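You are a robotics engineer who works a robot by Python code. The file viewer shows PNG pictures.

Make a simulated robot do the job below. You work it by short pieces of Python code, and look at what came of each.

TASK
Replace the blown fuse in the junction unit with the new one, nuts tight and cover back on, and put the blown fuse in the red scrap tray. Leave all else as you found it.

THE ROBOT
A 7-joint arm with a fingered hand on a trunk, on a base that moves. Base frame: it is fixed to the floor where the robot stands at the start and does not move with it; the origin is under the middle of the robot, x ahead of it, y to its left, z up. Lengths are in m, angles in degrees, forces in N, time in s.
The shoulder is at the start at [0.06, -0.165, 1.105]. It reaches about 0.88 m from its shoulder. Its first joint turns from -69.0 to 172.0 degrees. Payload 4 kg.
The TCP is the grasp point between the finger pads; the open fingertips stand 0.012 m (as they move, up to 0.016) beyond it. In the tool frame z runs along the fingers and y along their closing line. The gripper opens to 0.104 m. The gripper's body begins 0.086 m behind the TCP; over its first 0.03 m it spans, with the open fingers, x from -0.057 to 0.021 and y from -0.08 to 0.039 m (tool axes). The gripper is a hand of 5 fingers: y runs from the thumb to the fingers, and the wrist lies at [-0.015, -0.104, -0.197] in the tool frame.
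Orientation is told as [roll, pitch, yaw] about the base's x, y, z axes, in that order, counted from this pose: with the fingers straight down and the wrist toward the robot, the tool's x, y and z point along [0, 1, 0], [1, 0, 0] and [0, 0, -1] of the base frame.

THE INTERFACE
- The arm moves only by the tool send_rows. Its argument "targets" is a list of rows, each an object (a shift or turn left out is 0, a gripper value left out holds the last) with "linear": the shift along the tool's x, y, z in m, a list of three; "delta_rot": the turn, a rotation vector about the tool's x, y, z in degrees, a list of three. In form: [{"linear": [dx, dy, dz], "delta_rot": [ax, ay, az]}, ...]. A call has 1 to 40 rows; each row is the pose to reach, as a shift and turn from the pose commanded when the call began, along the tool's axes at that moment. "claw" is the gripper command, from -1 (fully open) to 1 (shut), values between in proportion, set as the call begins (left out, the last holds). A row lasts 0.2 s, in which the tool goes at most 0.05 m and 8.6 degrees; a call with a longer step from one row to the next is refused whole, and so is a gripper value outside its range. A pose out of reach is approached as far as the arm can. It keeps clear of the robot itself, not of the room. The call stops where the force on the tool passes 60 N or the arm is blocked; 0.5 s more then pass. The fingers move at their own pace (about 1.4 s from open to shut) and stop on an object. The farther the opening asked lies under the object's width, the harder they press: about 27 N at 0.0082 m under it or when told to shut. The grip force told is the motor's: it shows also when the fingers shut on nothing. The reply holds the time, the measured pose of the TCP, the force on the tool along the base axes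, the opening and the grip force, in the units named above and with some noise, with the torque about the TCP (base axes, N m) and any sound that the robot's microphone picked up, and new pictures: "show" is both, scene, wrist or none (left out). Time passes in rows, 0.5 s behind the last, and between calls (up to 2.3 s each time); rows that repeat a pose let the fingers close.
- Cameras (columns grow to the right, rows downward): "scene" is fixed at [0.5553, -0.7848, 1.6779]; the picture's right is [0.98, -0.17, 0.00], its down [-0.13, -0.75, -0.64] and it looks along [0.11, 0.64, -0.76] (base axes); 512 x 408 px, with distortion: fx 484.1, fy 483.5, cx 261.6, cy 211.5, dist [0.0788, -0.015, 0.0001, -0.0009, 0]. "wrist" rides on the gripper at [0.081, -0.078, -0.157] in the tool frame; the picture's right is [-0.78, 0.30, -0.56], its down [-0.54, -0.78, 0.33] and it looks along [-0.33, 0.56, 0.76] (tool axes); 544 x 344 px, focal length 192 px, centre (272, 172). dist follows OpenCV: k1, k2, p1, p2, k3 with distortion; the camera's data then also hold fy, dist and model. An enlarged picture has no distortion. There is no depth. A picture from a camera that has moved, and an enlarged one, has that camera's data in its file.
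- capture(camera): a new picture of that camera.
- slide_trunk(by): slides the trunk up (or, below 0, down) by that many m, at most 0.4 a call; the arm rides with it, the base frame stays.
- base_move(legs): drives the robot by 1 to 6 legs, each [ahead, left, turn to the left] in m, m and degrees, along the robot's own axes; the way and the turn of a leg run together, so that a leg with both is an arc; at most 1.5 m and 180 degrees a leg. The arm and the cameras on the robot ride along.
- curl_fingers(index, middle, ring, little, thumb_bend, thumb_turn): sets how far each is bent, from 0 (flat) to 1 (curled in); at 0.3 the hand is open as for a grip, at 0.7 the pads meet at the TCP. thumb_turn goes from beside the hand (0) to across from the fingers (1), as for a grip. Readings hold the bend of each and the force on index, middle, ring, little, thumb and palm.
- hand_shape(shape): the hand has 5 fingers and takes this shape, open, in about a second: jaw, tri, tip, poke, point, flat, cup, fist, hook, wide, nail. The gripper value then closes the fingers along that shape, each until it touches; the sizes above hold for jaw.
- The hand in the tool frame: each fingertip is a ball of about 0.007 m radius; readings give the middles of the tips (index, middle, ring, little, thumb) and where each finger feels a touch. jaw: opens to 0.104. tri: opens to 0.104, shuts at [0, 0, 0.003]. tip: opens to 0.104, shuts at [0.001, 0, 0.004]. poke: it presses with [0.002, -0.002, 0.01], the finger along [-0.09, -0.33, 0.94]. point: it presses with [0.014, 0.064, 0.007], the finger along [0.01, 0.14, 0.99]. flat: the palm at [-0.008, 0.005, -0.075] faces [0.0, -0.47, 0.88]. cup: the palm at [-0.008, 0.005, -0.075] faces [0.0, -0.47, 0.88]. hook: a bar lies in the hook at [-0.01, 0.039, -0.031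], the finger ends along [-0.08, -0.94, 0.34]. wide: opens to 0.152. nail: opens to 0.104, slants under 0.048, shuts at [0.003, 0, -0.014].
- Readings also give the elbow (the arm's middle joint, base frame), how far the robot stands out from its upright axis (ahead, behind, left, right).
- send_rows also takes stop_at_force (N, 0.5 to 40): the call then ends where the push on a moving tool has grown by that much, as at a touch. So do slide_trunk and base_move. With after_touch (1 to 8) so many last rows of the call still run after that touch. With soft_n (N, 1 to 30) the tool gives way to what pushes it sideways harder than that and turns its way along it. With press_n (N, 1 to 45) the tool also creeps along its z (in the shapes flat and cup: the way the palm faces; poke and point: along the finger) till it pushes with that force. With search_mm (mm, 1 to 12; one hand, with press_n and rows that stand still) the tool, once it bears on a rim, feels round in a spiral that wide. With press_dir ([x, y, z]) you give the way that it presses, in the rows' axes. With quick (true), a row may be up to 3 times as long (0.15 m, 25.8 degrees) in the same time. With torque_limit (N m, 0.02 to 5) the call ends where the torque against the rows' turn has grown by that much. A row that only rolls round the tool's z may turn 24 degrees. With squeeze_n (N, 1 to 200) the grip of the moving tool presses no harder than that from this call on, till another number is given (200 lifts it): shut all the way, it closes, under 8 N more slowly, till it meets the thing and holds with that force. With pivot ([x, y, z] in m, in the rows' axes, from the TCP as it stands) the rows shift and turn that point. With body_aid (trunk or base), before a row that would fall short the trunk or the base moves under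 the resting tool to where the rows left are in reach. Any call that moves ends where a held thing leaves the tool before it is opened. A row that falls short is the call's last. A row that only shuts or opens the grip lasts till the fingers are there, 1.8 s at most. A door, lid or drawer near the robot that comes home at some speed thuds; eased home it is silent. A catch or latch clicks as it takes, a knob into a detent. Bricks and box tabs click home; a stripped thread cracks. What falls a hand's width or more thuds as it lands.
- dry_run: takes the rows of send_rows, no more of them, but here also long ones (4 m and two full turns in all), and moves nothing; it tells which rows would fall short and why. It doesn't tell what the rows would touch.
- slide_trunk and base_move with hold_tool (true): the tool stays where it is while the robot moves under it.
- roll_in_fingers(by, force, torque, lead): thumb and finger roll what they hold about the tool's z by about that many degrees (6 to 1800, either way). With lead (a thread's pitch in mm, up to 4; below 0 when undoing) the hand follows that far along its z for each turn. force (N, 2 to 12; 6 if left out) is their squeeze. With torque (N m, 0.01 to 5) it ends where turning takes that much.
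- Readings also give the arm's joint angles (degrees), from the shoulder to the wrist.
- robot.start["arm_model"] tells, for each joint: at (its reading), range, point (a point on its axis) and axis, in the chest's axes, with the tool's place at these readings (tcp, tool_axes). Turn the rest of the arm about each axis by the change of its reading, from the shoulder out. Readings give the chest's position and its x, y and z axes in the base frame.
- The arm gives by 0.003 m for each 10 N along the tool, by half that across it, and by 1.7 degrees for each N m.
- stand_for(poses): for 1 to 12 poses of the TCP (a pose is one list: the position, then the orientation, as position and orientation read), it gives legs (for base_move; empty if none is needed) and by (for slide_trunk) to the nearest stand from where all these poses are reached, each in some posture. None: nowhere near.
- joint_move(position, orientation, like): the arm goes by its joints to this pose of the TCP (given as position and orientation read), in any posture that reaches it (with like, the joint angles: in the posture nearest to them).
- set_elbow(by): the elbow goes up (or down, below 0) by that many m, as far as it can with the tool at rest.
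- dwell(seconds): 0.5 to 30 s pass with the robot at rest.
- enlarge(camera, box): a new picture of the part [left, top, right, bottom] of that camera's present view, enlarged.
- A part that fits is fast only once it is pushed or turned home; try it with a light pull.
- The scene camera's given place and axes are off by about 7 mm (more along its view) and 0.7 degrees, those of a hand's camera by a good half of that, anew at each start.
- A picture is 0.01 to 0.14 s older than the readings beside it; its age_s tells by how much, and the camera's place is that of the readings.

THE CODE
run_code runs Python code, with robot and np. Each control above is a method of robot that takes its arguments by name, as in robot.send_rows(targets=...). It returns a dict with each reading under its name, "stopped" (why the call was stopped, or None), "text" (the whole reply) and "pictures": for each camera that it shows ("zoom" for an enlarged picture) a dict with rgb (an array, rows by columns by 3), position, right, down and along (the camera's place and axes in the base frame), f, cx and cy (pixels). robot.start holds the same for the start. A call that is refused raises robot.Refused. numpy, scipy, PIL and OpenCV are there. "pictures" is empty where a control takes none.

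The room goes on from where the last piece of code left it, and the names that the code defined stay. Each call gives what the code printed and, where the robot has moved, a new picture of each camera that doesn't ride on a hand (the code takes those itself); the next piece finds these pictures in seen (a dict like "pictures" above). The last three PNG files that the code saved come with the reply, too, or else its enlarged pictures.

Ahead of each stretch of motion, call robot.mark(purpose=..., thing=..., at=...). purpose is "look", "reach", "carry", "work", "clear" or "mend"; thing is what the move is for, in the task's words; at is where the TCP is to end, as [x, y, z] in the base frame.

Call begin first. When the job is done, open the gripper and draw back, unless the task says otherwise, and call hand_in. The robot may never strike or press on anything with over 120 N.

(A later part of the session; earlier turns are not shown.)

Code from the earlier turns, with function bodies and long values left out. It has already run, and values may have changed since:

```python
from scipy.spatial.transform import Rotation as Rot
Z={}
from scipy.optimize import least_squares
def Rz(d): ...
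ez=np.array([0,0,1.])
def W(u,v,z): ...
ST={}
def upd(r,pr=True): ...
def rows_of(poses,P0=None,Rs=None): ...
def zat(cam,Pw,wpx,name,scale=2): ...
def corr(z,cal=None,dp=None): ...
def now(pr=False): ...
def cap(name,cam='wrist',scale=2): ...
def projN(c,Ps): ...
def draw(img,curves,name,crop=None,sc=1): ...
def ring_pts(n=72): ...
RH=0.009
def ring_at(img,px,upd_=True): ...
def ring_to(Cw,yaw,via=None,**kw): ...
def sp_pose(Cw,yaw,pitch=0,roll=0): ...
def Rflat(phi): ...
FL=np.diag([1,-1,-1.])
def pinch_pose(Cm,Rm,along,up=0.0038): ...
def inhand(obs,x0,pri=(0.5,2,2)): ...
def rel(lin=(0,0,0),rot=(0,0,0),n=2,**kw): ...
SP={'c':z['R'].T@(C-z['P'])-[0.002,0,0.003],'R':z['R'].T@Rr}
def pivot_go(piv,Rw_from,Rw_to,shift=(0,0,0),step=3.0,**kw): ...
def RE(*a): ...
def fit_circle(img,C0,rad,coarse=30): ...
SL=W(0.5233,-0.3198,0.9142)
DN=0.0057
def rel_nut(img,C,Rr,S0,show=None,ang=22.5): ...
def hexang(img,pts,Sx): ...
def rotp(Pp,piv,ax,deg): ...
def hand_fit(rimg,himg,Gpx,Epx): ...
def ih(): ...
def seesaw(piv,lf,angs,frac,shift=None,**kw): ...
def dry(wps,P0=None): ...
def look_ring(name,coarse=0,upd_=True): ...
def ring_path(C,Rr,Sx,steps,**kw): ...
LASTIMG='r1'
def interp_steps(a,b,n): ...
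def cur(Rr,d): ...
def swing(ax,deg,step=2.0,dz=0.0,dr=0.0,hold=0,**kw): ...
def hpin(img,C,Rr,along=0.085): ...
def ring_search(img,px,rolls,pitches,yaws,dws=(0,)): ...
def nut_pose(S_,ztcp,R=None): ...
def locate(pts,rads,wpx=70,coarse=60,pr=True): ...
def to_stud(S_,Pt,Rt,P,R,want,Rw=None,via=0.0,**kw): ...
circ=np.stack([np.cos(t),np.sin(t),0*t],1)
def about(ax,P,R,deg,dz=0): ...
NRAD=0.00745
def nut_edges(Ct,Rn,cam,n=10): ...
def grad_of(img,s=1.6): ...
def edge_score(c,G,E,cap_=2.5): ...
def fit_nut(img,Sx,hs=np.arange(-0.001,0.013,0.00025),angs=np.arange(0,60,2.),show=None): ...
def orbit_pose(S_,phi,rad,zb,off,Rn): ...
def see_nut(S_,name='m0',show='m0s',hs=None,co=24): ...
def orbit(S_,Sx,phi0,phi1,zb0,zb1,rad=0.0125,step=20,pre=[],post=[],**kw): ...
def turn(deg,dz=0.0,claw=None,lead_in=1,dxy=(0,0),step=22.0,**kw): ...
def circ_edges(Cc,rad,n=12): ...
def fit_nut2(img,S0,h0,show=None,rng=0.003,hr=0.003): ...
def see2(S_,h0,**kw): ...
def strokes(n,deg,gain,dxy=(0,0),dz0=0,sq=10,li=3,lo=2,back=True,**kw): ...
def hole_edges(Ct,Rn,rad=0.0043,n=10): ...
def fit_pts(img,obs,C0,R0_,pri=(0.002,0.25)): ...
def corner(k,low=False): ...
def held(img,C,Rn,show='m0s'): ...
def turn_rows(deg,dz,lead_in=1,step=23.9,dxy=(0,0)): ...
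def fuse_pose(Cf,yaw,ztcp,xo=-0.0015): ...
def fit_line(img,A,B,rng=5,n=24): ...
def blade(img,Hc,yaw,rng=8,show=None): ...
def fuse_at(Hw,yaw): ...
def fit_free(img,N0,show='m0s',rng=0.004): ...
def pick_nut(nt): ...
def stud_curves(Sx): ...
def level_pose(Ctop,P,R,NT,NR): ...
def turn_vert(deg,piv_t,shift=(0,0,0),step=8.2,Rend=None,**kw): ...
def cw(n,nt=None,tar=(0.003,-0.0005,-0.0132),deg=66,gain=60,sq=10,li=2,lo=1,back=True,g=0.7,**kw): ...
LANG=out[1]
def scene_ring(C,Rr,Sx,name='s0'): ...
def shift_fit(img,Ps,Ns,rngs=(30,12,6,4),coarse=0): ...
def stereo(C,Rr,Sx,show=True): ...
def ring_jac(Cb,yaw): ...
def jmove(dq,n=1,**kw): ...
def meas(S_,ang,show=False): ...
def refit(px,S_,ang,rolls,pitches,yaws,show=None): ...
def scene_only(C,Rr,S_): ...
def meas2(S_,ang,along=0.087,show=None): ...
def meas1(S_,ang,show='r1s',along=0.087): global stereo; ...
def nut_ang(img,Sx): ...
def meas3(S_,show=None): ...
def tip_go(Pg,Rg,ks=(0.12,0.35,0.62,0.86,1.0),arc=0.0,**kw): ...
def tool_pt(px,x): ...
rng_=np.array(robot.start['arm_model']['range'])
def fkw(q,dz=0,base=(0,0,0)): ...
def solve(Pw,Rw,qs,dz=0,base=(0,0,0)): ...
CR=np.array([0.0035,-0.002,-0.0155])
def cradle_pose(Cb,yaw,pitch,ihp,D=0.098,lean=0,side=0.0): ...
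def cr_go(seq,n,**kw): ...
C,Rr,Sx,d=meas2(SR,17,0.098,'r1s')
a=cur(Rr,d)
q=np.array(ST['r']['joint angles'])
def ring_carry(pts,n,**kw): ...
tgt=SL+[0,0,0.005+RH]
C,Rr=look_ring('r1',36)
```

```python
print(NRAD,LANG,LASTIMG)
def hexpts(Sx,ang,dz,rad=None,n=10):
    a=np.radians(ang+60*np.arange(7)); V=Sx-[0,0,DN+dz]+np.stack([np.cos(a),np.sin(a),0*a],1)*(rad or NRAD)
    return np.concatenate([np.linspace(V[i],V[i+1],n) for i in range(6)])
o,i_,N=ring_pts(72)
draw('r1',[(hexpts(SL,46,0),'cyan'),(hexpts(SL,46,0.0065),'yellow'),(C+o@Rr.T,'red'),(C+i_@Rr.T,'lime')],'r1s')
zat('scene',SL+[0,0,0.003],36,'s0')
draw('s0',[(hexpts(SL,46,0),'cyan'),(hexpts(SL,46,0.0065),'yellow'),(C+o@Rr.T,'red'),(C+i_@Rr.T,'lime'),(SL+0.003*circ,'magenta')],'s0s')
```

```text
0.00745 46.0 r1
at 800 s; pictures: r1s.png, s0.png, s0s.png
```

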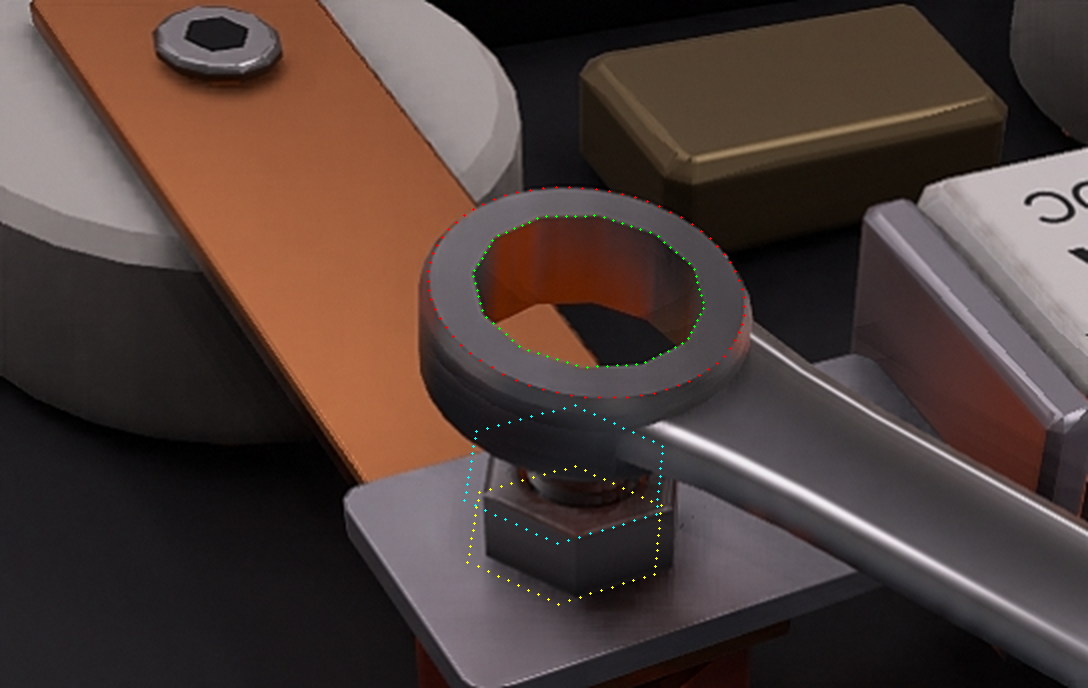

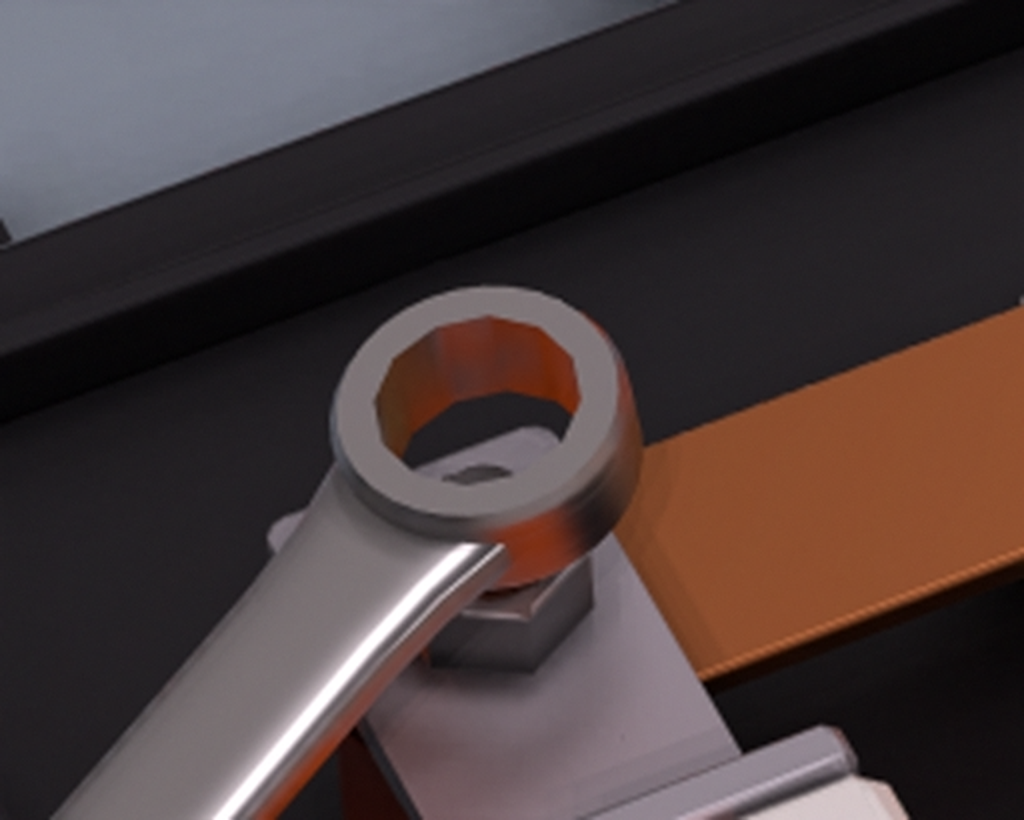

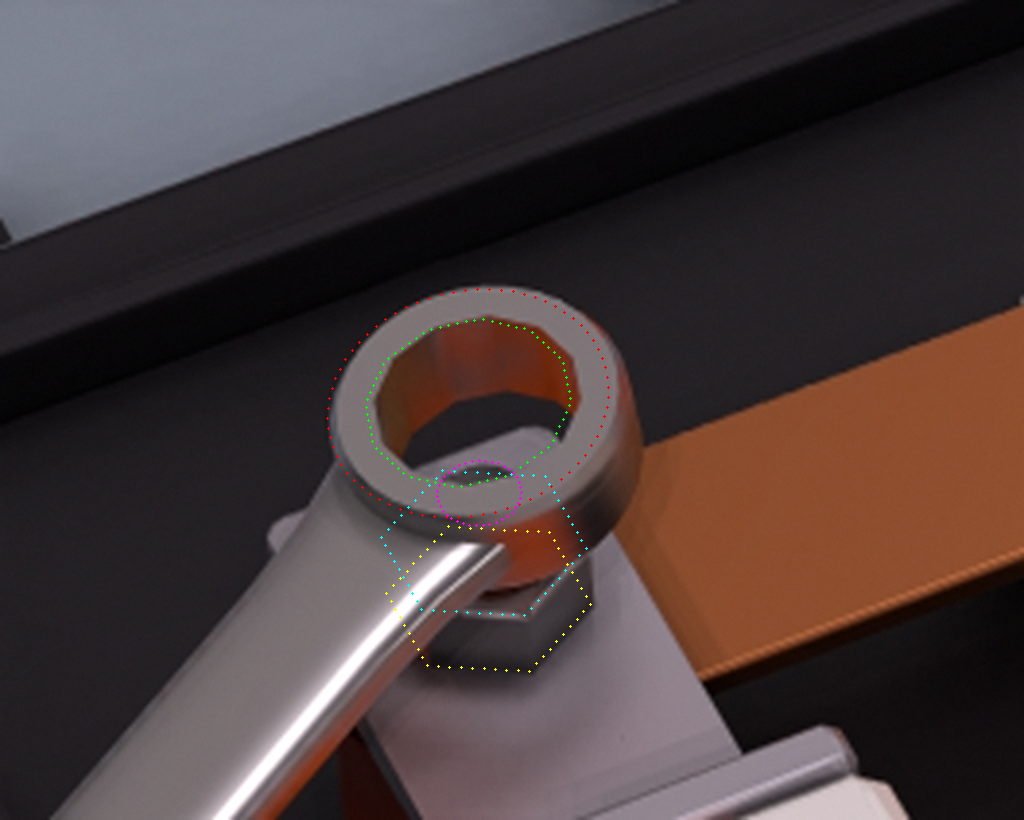

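```python
def tri2(p1,p2,X0,i1='r1',i2='s0'):
    c1,c2=corr(Z[i1]),corr(Z[i2])
    f=least_squares(lambda x:np.r_[projN(c1,(X0+x)[None])[0]-p1,projN(c2,(X0+x)[None])[0]-p2],np.zeros(3),x_scale=1e-4); return X0+f.x,f.fun
c1,c2=corr(Z['r1']),corr(Z['s0'])
Nb=SL-[0,0,DN+0.0065]
Nn,e1=tri2(projN(c1,Nb[None])[0]+[18,-6],projN(c2,Nb[None])[0]+[4,1],Nb)
o,i_,N=ring_pts(72); No=o/np.linalg.norm(o,axis=1)[:,None]
sr,e=shift_fit('s0',C+np.r_[o,i_]@Rr.T,np.r_[No,N]@Rr.T,(6,4,3),30)
Cn,e2=tri2(projN(c1,C[None])[0],projN(c2,(C+sr)[None])[0],C)
print((Nn-Nb)*1e3,e1,(Cn-C)*1e3,e2)
Sx=Nn+[0,0,DN+0.0065]; d=Cn+Rr@[0,0,-RH]-Sx+[0,0,DN]; print(np.round(cur(Rr,d),1)); C=Cn
```

```text
[ 0.041  -1.0939  0.8139] [-2.7134 -3.1766 -2.1074  3.568 ] [ 0.5168  0.053  -0.2055] [-2.1704 -2.5179 -1.6428  3.2506]
[ 0.6 -0.9  8.1 -3.1 -5.5 46.3]
at 800 s; pictures: none, as the robot has not moved
```

```python
SLx=Sx.copy(); a=cur(Rr,d)
robot.mark(purpose='carry',thing='spanner onto the left nut',at=[float(x) for x in now()[0]-ez*0.02])
b=[-1.3,0,0.0,-1,-13,46]
r=ring_path(C,Rr,Sx,interp_steps(a,b,6),stop_at_force=3)
C,Rr,Sx,d=meas2(SLx,46,0.098,'r1s'); print(np.round(cur(Rr,d),1))
```

```text
t 801.6 P [0.5334, -0.2286, 0.8674] uv [ 0.4478 -0.3691  0.8674] o [28.2, -11.2, -42.4] F [0.5, 0.5, -0.6] T [0.0, 0.02, -0.02] w 0.0001 ff 8.7 stop None
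    ["joints allow a turn about the tool's z of: [90.0, -220.0]"]
    [0.1, 0.0, 0.1, 0.0, 0.0, 0.0] [0.0045, 0.0017, -0.0152] [0.0029, -0.0078, -0.0156]
fit 0.22 in-hand rpy [ 8.3 16.2 -5.2]
stud [ 0.5216 -0.3192  0.915 ] 2.94 ring bottom rel. nut top: fwd -1.3 left -0.5 up 0.5
stereo: fwd -1.4 left -0.4 up 0.7 rpy -0.3 -12.7 44.7 | depth -0.2 resid 0.2 fits 1.0 1.4
handle at pinch, tool frame [ 0.0053 -0.0035 -0.0256]
[ -1.4  -0.4   0.7  -0.3 -12.7  44.7]
at 802 s; pictures: scene, r1s.png, s0.png, s0s.png
```

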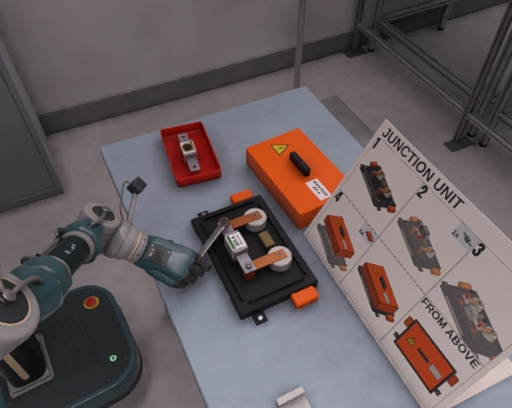

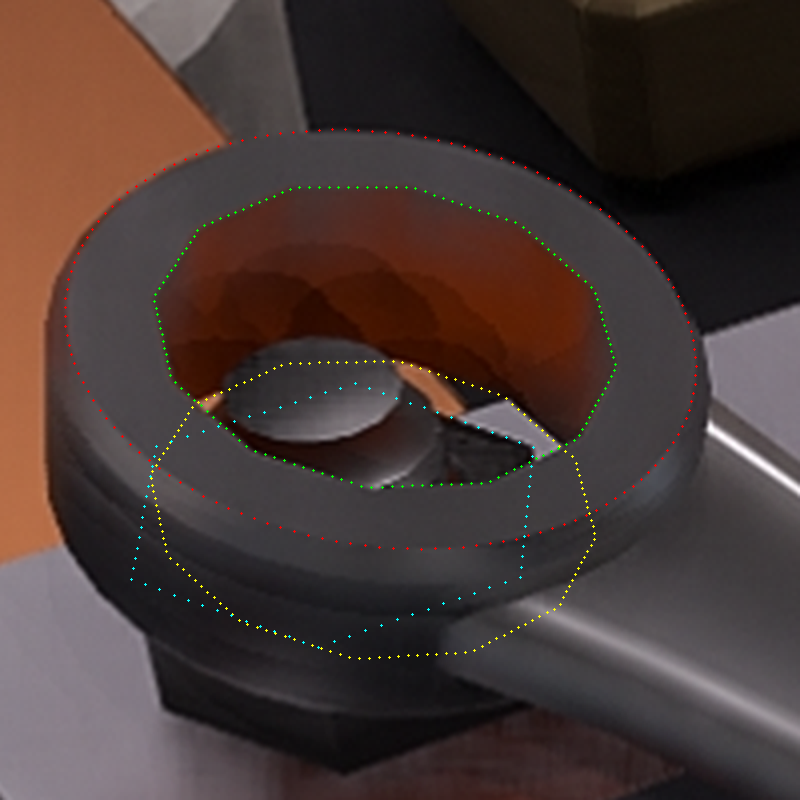

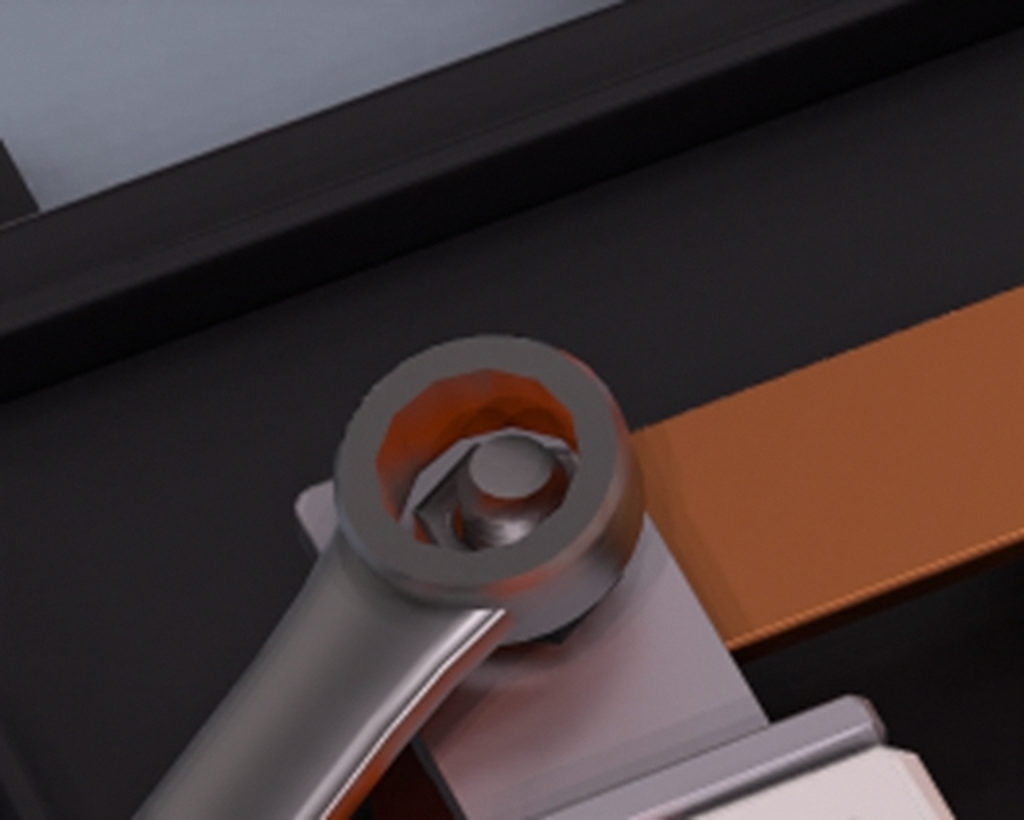

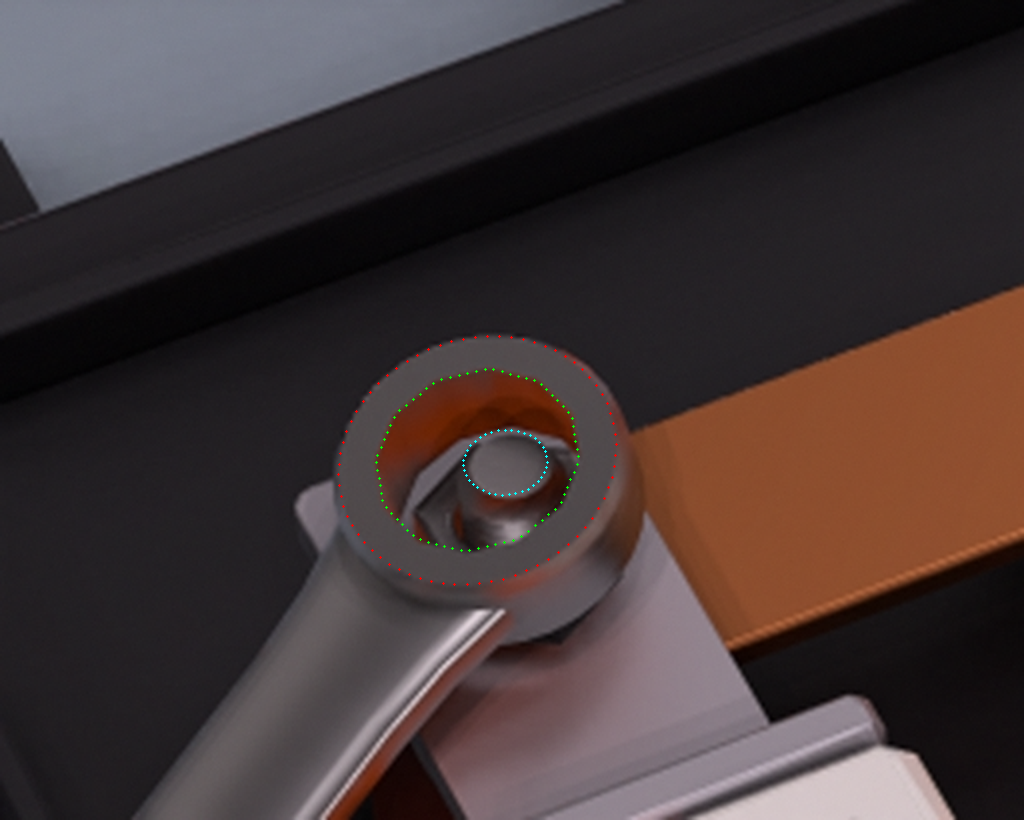

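```python
SLx=Sx.copy()
st=[(-0.8,-0.1,-0.5,(0,-12.7,45.5)),(0,0,-1.5,(0,-12,46)),(0.7,0,-3,(0,-8.5,46)),(0.7,0,-5,(0,-3.5,46.5)),(0.5,0,-7,(0,1,47)),(0.1,0,-9.5,(0,3.5,46.5)),(0,0,-11,(0,4,45.5))]
r=ring_path(C,Rr,Sx,st,stop_at_force=3)
P,R=now(); SP.update(c=R.T@(Sx+[0,0,RH-DN-0.004]-P),R=R.T@RE(0,0,46))
C,Rr,Sx,d=meas2(SLx,46,0.098,'r1s'); print(np.round(cur(Rr,d),1))
```

```text
t 803.5 P [0.5287, -0.2347, 0.8838] uv [ 0.4416 -0.3737  0.8838] o [11.3, -9.6, -38.3] F [0.0, 0.4, -0.6] T [0.0, 0.01, -0.01] w 0.0001 ff 9.4 stop None
    ["joints allow a turn about the tool's z of: [60.0, -90.0]"]
    [0.0, 0.0, 0.0, 0.1, 0.0, 0.1] [0.0045, 0.0017, -0.0152] [0.0029, -0.0078, -0.0156]
fit 0.19 in-hand rpy [ 8.4 13.1 -5. ]
stud [ 0.5228 -0.3196  0.915 ] 2.93 ring bottom rel. nut top: fwd -0.0 left -0.4 up -6.9
stereo: fwd -0.3 left 0.1 up -6.3 rpy -0.1 0.9 46.3 | depth -0.9 resid 0.0 fits 0.5 0.3
handle at pinch, tool frame [ 0.0047 -0.0023 -0.0265]
[-0.3  0.1 -6.3 -0.1  0.9 46.3]
at 803 s; pictures: scene, r1s.png, s0.png, s0s.png
```

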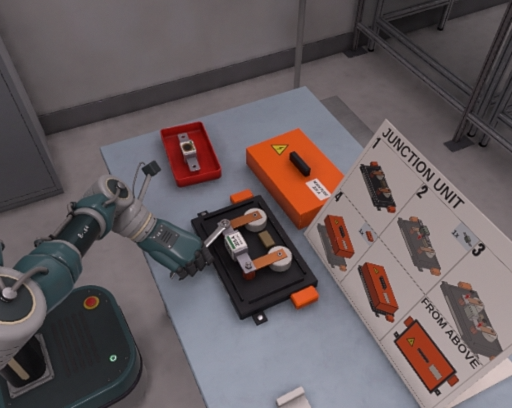

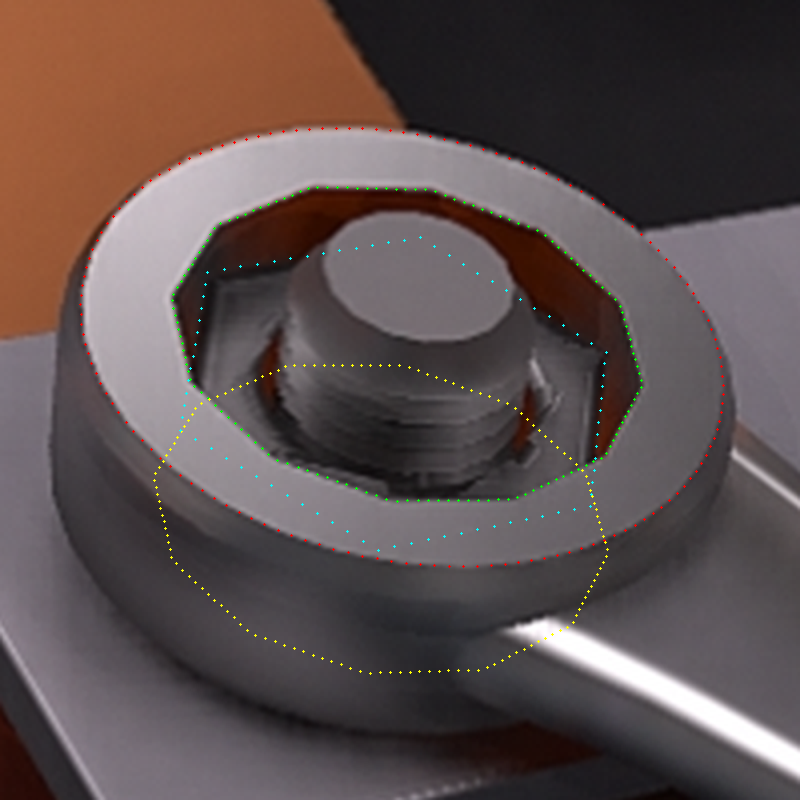

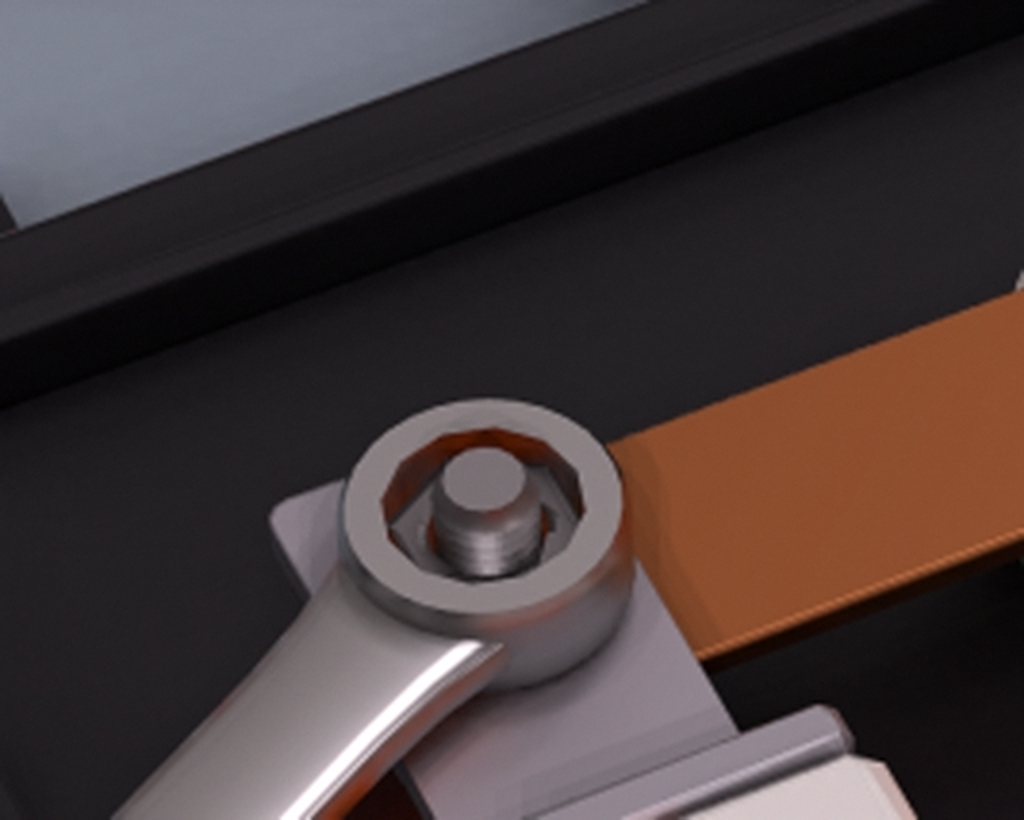

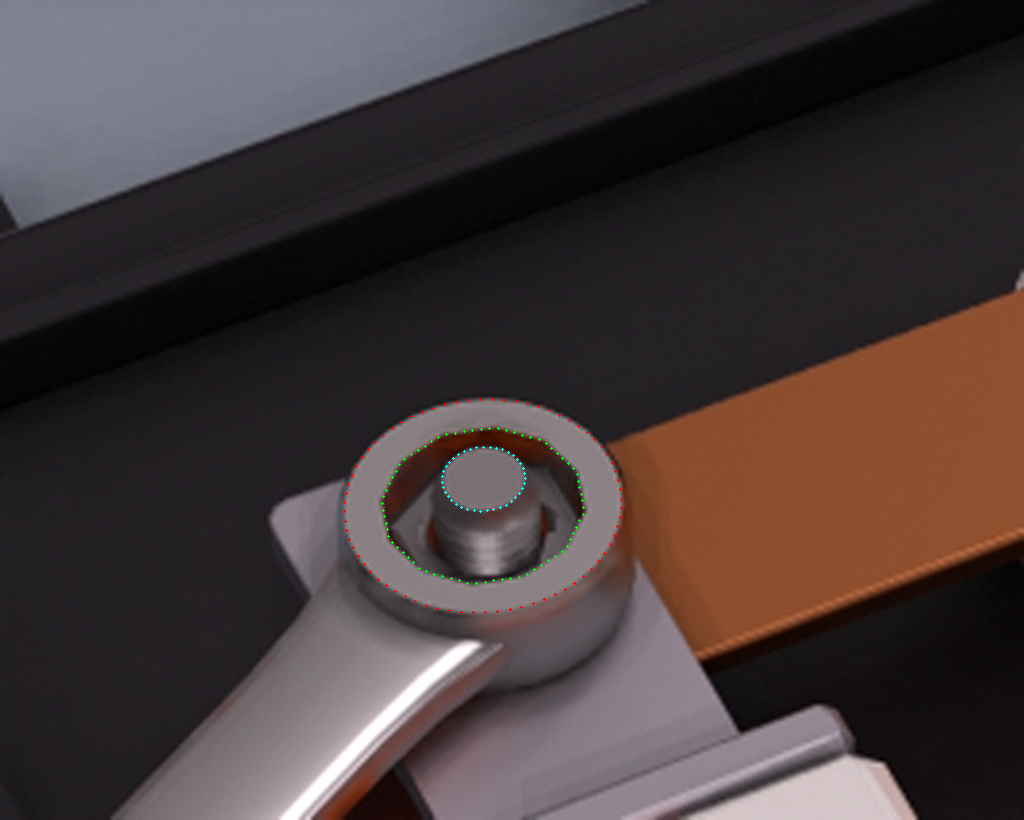

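```python
SLx=Sx.copy()
SPC=dict(c=np.array([0.1002,0.0059,-0.0024]),R=FL.T@RE(8.5,15.9,-4.3))   # free lie in the cradle
def cpose(Cw,yaw,pitch=0,roll=0):
    R=RE(roll,pitch,yaw)@SPC['R'].T; return Cw-R@SPC['c'],R
print(ST['r']['trunk travel left (down, up)'],ST['r']['joint angles'],ST['r']['chest position'])
q=np.array(ST['r']['joint angles'])
tl=ST['r']['trunk travel left (down, up)'][1]
for yaw in (64,46,20,10,5,0,-4,-8,-12):
    Pk,Rk=cpose(SLx+[0,0,RH-DN],yaw,0,0); out=[]
    for dz in (0,0.1,tl-0.01):
        qq,e=solve(Pk,Rk,q,dz); out.append(round(float(e),1))
    print(yaw,out,qq.round(0))
```

```text
[-0.742, 0.168] [-9.6, 80.7, -32.9, 135.8, 3.8, -84.3, 127.7] [0.0697, -0.0277, 1.2476]
64 [0.0, 0.0, 0.0] [-12.  68. -41. 106. -21. -49. 130.]
46 [0.0, 0.0, 0.0] [-10.  61. -43. 111. -17. -71. 133.]
20 [0.1, 0.0, 0.0] [ -3.  45. -45. 110. -14. -99. 139.]
10 [8.5, 0.0, 0.0] [  -9.   28.  -28.  107.  -26. -103.  129.]
5 [15.9, 0.0, 0.0] [ -10.   19.  -21.  105.  -34. -103.  124.]
0 [23.3, 0.0, 0.0] [ -10.   11.  -16.  103.  -40. -103.  121.]
-4 [29.2, 0.0, 0.0] [  -9.    5.  -12.  101.  -45. -103.  120.]
-8 [35.0, 0.0, 0.0] [  -7.   -0.   -9.   99.  -49. -103.  119.]
-12 [40.8, 0.0, 0.0] [  -5.   -5.   -5.   97.  -53. -103.  120.]
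at 803 s; pictures: none, as the robot has not moved
```

```python
P0_,R0__=now()
robot.mark(purpose='work',thing='tighten the left nut',at=[float(x) for x in P0_])
r=upd(robot.slide_trunk(by=0.15,hold_tool=True)); print(r['joint angles'],r['trunk travel left (down, up)'],r['finger forces'])
P,R=now(); print((P-P0_)*1e3,Rot.from_matrix(R@R0__.T).as_rotvec(degrees=True))
SP.update(c=R.T@(Sx+[0,0,RH-DN-0.006]-P),R=R.T@RE(0,0,46))
C,Rr,Sx,d=meas2(SLx,46,0.098,'r1s'); print(np.round(cur(Rr,d),1))
```

```text
t 806.2 P [0.5302, -0.2344, 0.8829] uv [ 0.4431 -0.3738  0.8829] o [11.5, -9.9, -38.5] F [0.0, -0.2, -0.5] T [0.01, -0.04, 0.0] w 0.0001 ff 8.9 stop None
[-8.8, 60.9, -43.1, 112.1, -14.6, -73.3, 128.1] [-0.892, 0.018] [0.0, 0.1, 0.0, 0.0, 0.0, 0.0]
[-0.126  -1.4028  0.5665] [-0.1147 -0.3955  0.0061]
fit 0.22 in-hand rpy [ 8.8 13.  -5.2]
stud [ 0.522  -0.3207  0.915 ] 2.94 ring bottom rel. nut top: fwd -0.0 left 0.1 up -6.3
stereo: fwd 0.0 left 0.1 up -6.3 rpy 0.0 0.6 46.1 | depth 0.1 resid 0.0 fits 0.5 0.4
handle at pinch, tool frame [ 0.0048 -0.0028 -0.0254]
[ 0.   0.1 -6.3  0.   0.6 46.1]
at 806 s; pictures: scene, r1s.png, s0.png, s0s.png
```

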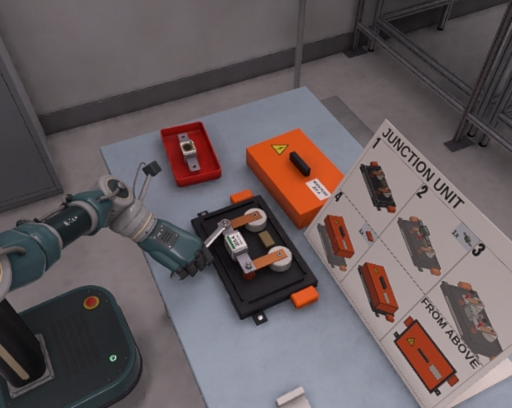

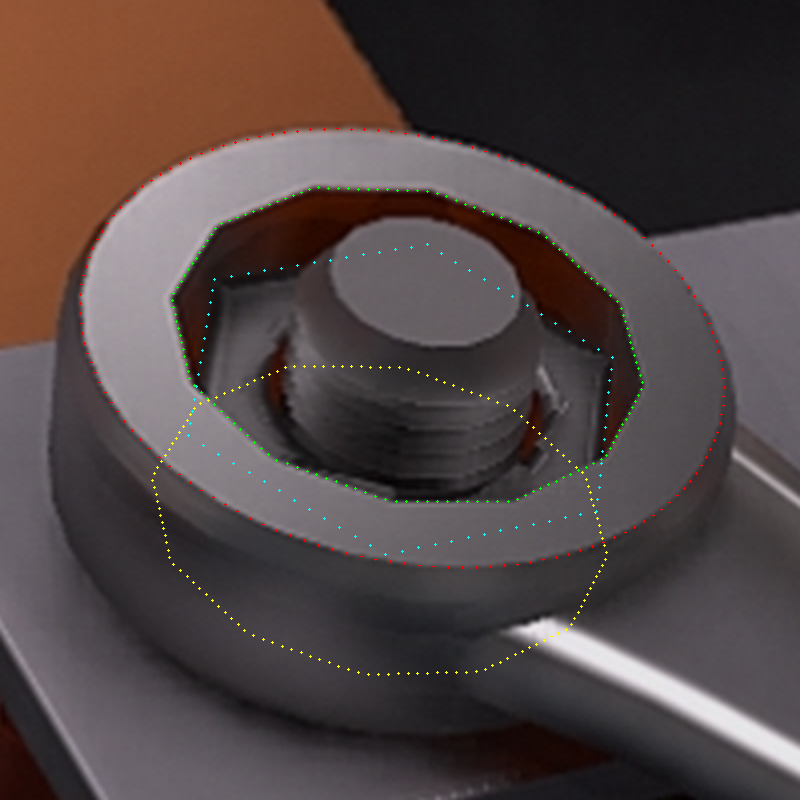

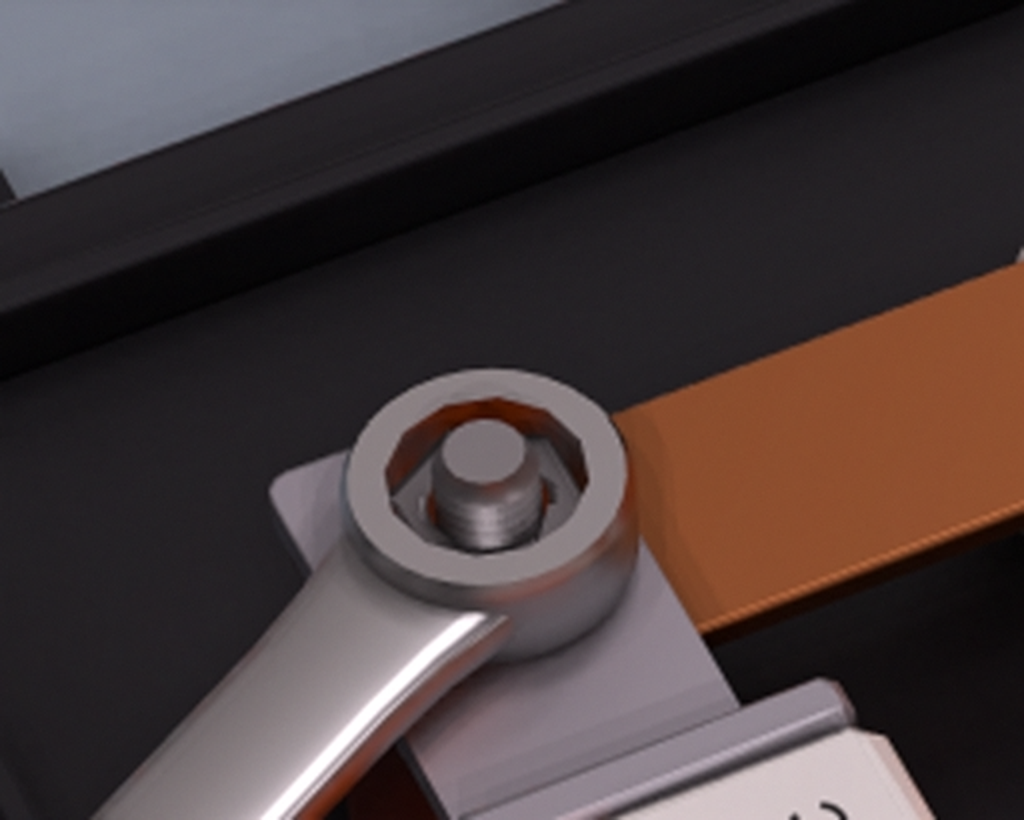

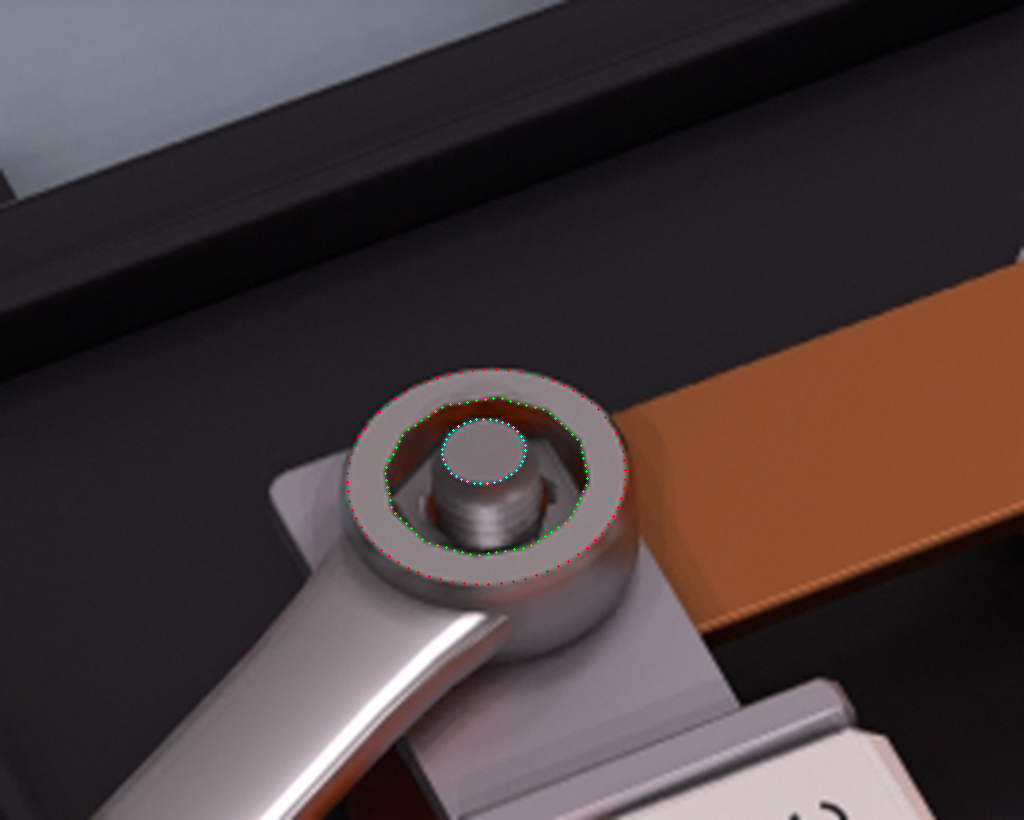

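```python
P,R=now(); ax=SL.copy(); ax[:2]=0.5*(SL+Sx)[:2]
ps=[]
for k in range(1,34):
    Rd=Rz(-3*k); ps.append((ax+Rd@(P-ax),Rd@R))
r=robot.dry_run(targets=rows_of(ps)); print(r['text'])
q=np.array(ST['r']['joint angles'])
for k in range(0,33,2):
    q,e=solve(ps[k][0],ps[k][1],q,0.15); print(-3*(k+1),round(e,1),q.round(0))
```

```text
would fall short: row 28, 29, 30, 31, 32, 33 (row 28: the arm would meet the robot's body; short by 0.005 m and 3.0 degrees; another posture of the arm reaches the last pose; with body_aid the robot looks for a place from which the rows are in reach)
fingertips at the last pose, as now bent (base frame): [[0.529, -0.087, 0.9], [0.522, -0.062, 0.939], [0.512, -0.049, 0.941], [0.505, -0.038, 0.943], [0.535, -0.079, 0.899]]
-3 0.0 [ -9.  59. -43. 112. -14. -77. 129.]
-9 0.0 [ -8.  55. -42. 112. -14. -83. 129.]
-15 0.0 [ -7.  51. -42. 112. -14. -89. 130.]
-21 0.0 [ -5.  47. -41. 111. -14. -95. 132.]
-27 0.0 [  -4.   43.  -41.  110.  -14. -101.  133.]
-33 0.0 [  -9.   31.  -29.  108.  -23. -103.  125.]
-39 0.0 [ -11.   19.  -19.  106.  -33. -103.  118.]
-45 0.0 [ -10.    9.  -13.  104.  -41. -103.  115.]
-51 0.0 [  -8.    1.   -8.  101.  -48. -103.  113.]
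-57 0.0 [  -5.   -6.   -3.   97.  -54. -103.  114.]
-63 0.0 [  -2.  -11.    2.   94.  -59. -104.  115.]
-69 0.0 [   2.  -14.    4.   90.  -60. -106.  119.]
-75 0.0 [   6.  -16.    7.   86.  -62. -108.  123.]
-81 0.0 [  10.  -18.   11.   81.  -63. -110.  127.]
-87 0.0 [  15.  -20.   15.   77.  -65. -112.  132.]
-93 0.0 [  19.  -21.   21.   72.  -66. -113.  136.]
-99 0.0 [  25.  -22.   27.   66.  -68. -113.  141.]
at 806 s; pictures: scene
```

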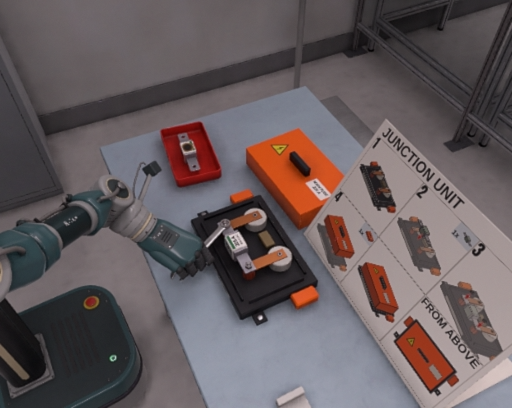

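```python
P,R=now(); V0=P+R@CR; e0=Rot.from_matrix(R@FL.T).as_euler('xyz',degrees=True); print(e0)
def arc_rows(tot,dlean,dpitch,n=None,dz=0):
    n=n or int(np.ceil(tot/3)); ps=[]
    for k in range(1,n+1):
        f=k/n; Rk=RE(e0[0]+dlean*f,e0[1]+dpitch*f,e0[2]-tot*f)@FL; V=ax+Rz(-tot*f)@(V0-ax)+ez*dz*f; ps.append((V-Rk@CR,Rk))
    return ps
for dl,dp,dz in ((0,0,0),(0,-3,0.012),(4,-3,0.012),(8,-3,0.012),(4,0,0),(8,0,0),(4,4,0),(8,4,0)):
    t=robot.dry_run(targets=rows_of(arc_rows(99,dl,dp,33,dz)))['text'].split('\n')[0]; print(dl,dp,t[:150])
```

```text
[-10.0761 -11.3469  53.3435]
0 0 would fall short: row 28, 29, 30, 31, 32, 33 (row 28: the arm would meet the robot's body; short by 0.005 m and 3.0 degrees; another posture of the ar
0 -3 would fall short: row 28, 29, 30, 31, 32, 33 (row 28: the arm would meet the robot's body; short by 0.006 m and 4.0 degrees; another posture of the ar
4 -3 would fall short: row 29, 30, 31, 32, 33 (row 29: the arm would meet the robot's body; short by 0.007 m and 4.0 degrees; another posture of the arm re
8 -3 would fall short: row 30, 31, 32, 33 (row 30: the arm would meet the robot's body; short by 0.006 m and 3.0 degrees; another posture of the arm reache
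4 0 would fall short: row 29, 30, 31, 32, 33 (row 29: the arm would meet the robot's body; short by 0.005 m and 3.0 degrees; another posture of the arm re
8 0 would fall short: row 30, 31, 32, 33 (row 30: the arm would meet the robot's body; short by 0.004 m and 2.0 degrees; another posture of the arm reache
4 4 would fall short: row 28, 29, 30, 31, 32, 33 (row 28: the arm would meet the robot's body; short by 0.005 m and 3.0 degrees; another posture of the ar
8 4 would fall short: row 29, 30, 31, 32, 33 (row 29: the arm would meet the robot's body; short by 0.004 m and 2.0 degrees; another posture of the arm re
at 806 s; pictures: scene
```

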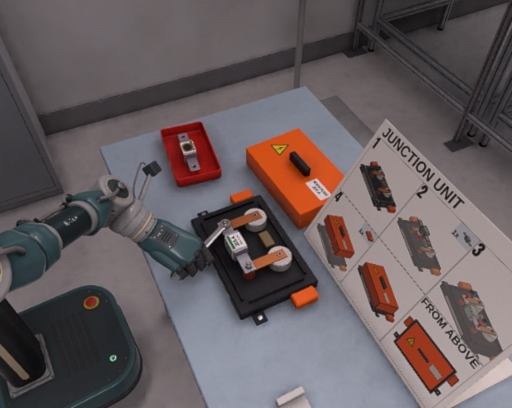

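```python
P,R=now()
robot.mark(purpose='work',thing='tighten the left nut',at=[float(x) for x in ax+Rz(-42)@(P-ax)])
r=swing(ax,-42,3,hold=2,stop_at_force=6); print(r['joint angles'],r['elbow'],r.get('touch'))
P,R=now(); SP.update(c=R.T@(Sx+[0,0,RH-DN-0.006]-P),R=R.T@RE(0,2,6))
C,Rr,Sx,d=meas2(SL,10,0.098,'r1s'); print(np.round(cur(Rr,d),1)); nut_ang('r1',Sx)
z=cap('w0')
```

```text
t 809.6 P [0.4944, -0.1738, 0.8829] uv [ 0.4257 -0.3056  0.8829] o [11.1, -9.6, -80.4] F [0.7, -1.0, -0.9] T [0.02, 0.04, -0.04] w 0.0001 ff 8.9 stop None
    ['mean force: [0.78, -1.67, -0.5]', "joints allow a turn about the tool's z of: [70.0, -150.0]"]
    [0.0, 0.0, 0.0, 0.0, 0.1, 0.0] [0.0047, 0.0014, -0.0138] [0.0029, -0.0078, -0.0156] torque on nut -0.13 radial (outward on hand) -0.5 yaw change -41.8
[-0.1, 32.8, -37.8, 105.2, -13.9, -112.7, 136.7] [0.2535, -0.3162, 1.1045] None
fit 0.20 in-hand rpy [ 9.6 12.  -1.9]
stud [ 0.5244 -0.3199  0.9142] 2.96 ring bottom rel. nut top: fwd -0.5 left 0.9 up -5.3
stereo: fwd -0.1 left 0.1 up -6.3 rpy 0.5 0.5 7.6 | depth 1.4 resid 0.0 fits 0.3 0.3
handle at pinch, tool frame [ 0.0051  0.0034 -0.0238]
[-0.1  0.1 -6.3  0.5  0.5  7.6]
nut corners 19.5 (score 6.4)
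at 810 s; pictures: scene, s0.png, s0s.png, w0.png
```

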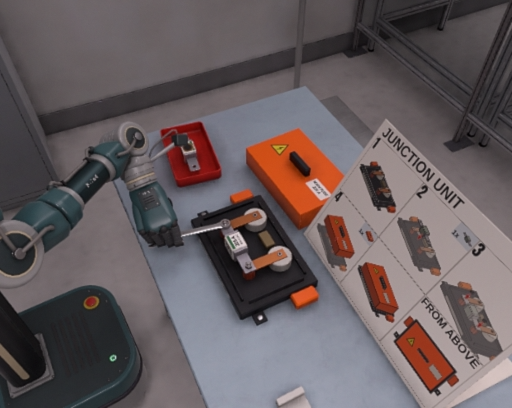

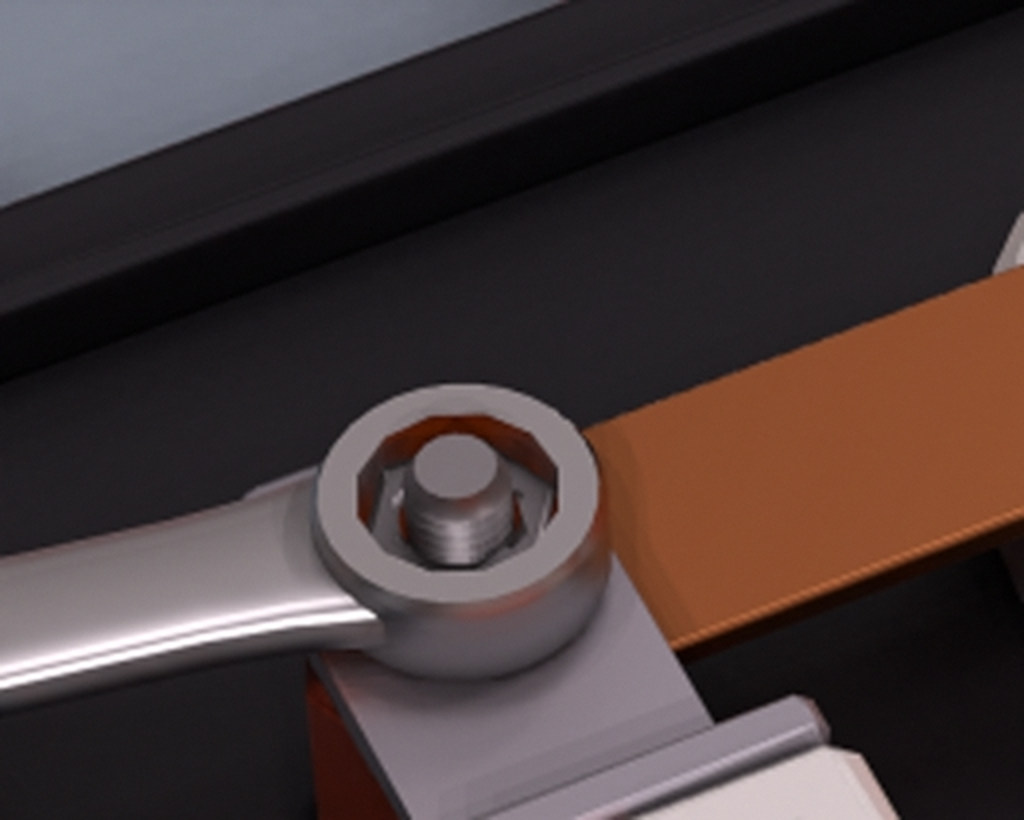

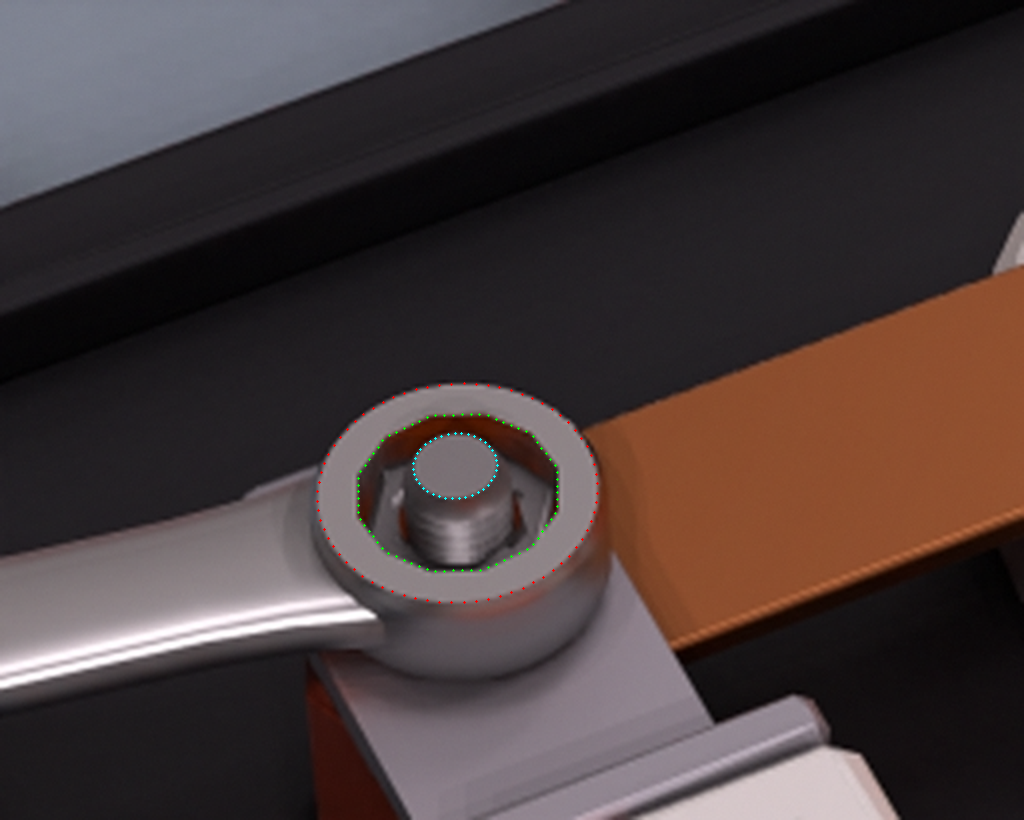

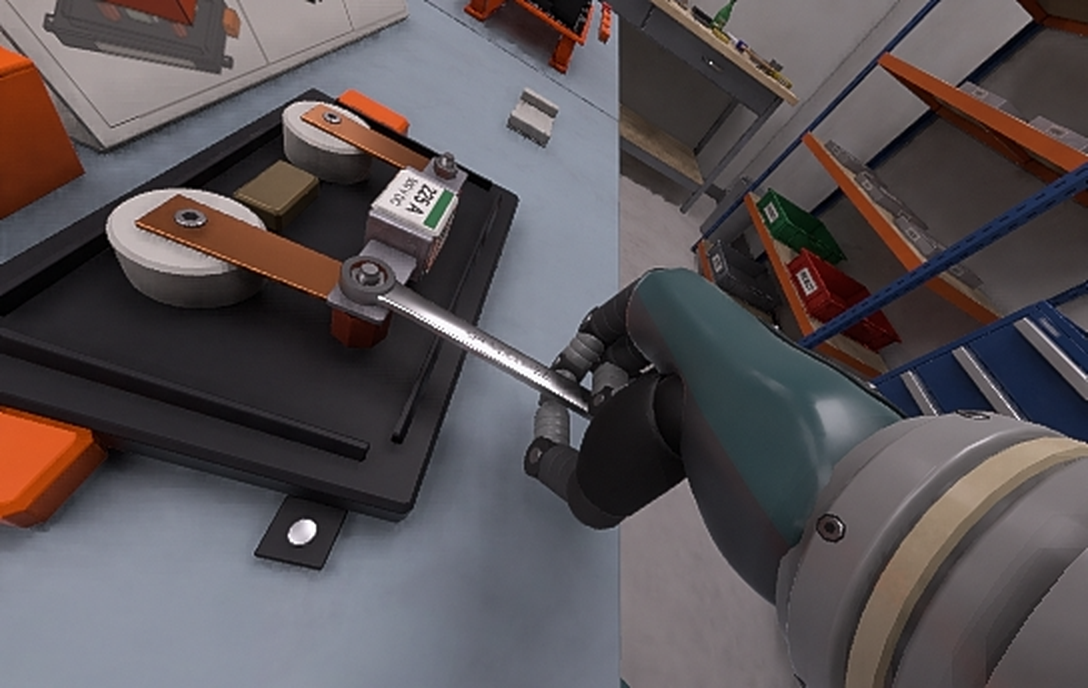

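```python
def nut_ang2(img,S_):
    Sx_,rad=fit_circle(img,S_,0.003,36); return nut_ang(img,Sx_),Sx_
zat('scene',SL,24,'s2'); a2,S2=nut_ang2('s2',SL)
draw('s2',[(hexpts(S2,12,0,n=6),'cyan')],'s2s')
draw('r1',[(hexpts(Sx,12,0,n=6),'cyan')],'r1s',crop=np.array([380,180,720,480]),sc=3)
P,R=now(); V0=P+R@CR; e0=Rot.from_matrix(R@FL.T).as_euler('xyz',degrees=True); print(e0)
def arc_rows(tot,dlean,dpitch,n=None,dz=0,lag=0):
    n=n or int(np.ceil(tot/3)); ps=[]
    for k in range(1,n+1):
        f=k/n; Rk=RE(e0[0]+dlean*f,e0[1]+dpitch*f,e0[2]-(tot-lag)*f)@FL; V=ax+Rz(-tot*f)@(V0-ax)+ez*dz*f; ps.append((V-Rk@CR,Rk))
    return ps
for tot,dl,dp,lag in ((54,0,0,0),(54,3,0,0),(54,3,0,8),(54,0,0,10),(54,3,-3,10)):
    t=robot.dry_run(targets=rows_of(arc_rows(tot,dl,dp,18,0,lag)))['text'].split('\n')[0]; print(tot,dl,dp,lag,t[:150])
```

```text
nut corners 23.5 (score 6.7)
[ -9.6974 -11.0157  11.4948]
54 0 0 0 would fall short: row 14, 15, 16, 17, 18 (row 14: the arm would meet the robot's body; short by 0.004 m and 2.0 degrees; another posture of the arm re
54 3 0 0 would fall short: row 15, 16, 17, 18 (row 15: the arm would meet the robot's body; short by 0.005 m and 3.0 degrees; another posture of the arm reache
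54 3 0 8 would fall short: row 17, 18 (row 17: the arm would meet the robot's body; short by 0.004 m and 2.0 degrees; another posture of the arm reaches the la
54 0 0 10 would fall short: row 17, 18 (row 17: the arm would meet the robot's body; short by 0.006 m and 3.0 degrees; another posture of the arm reaches the la
54 3 -3 10 every row is in reach
at 810 s; pictures: scene, s2.png, s2s.png, r1s.png
```

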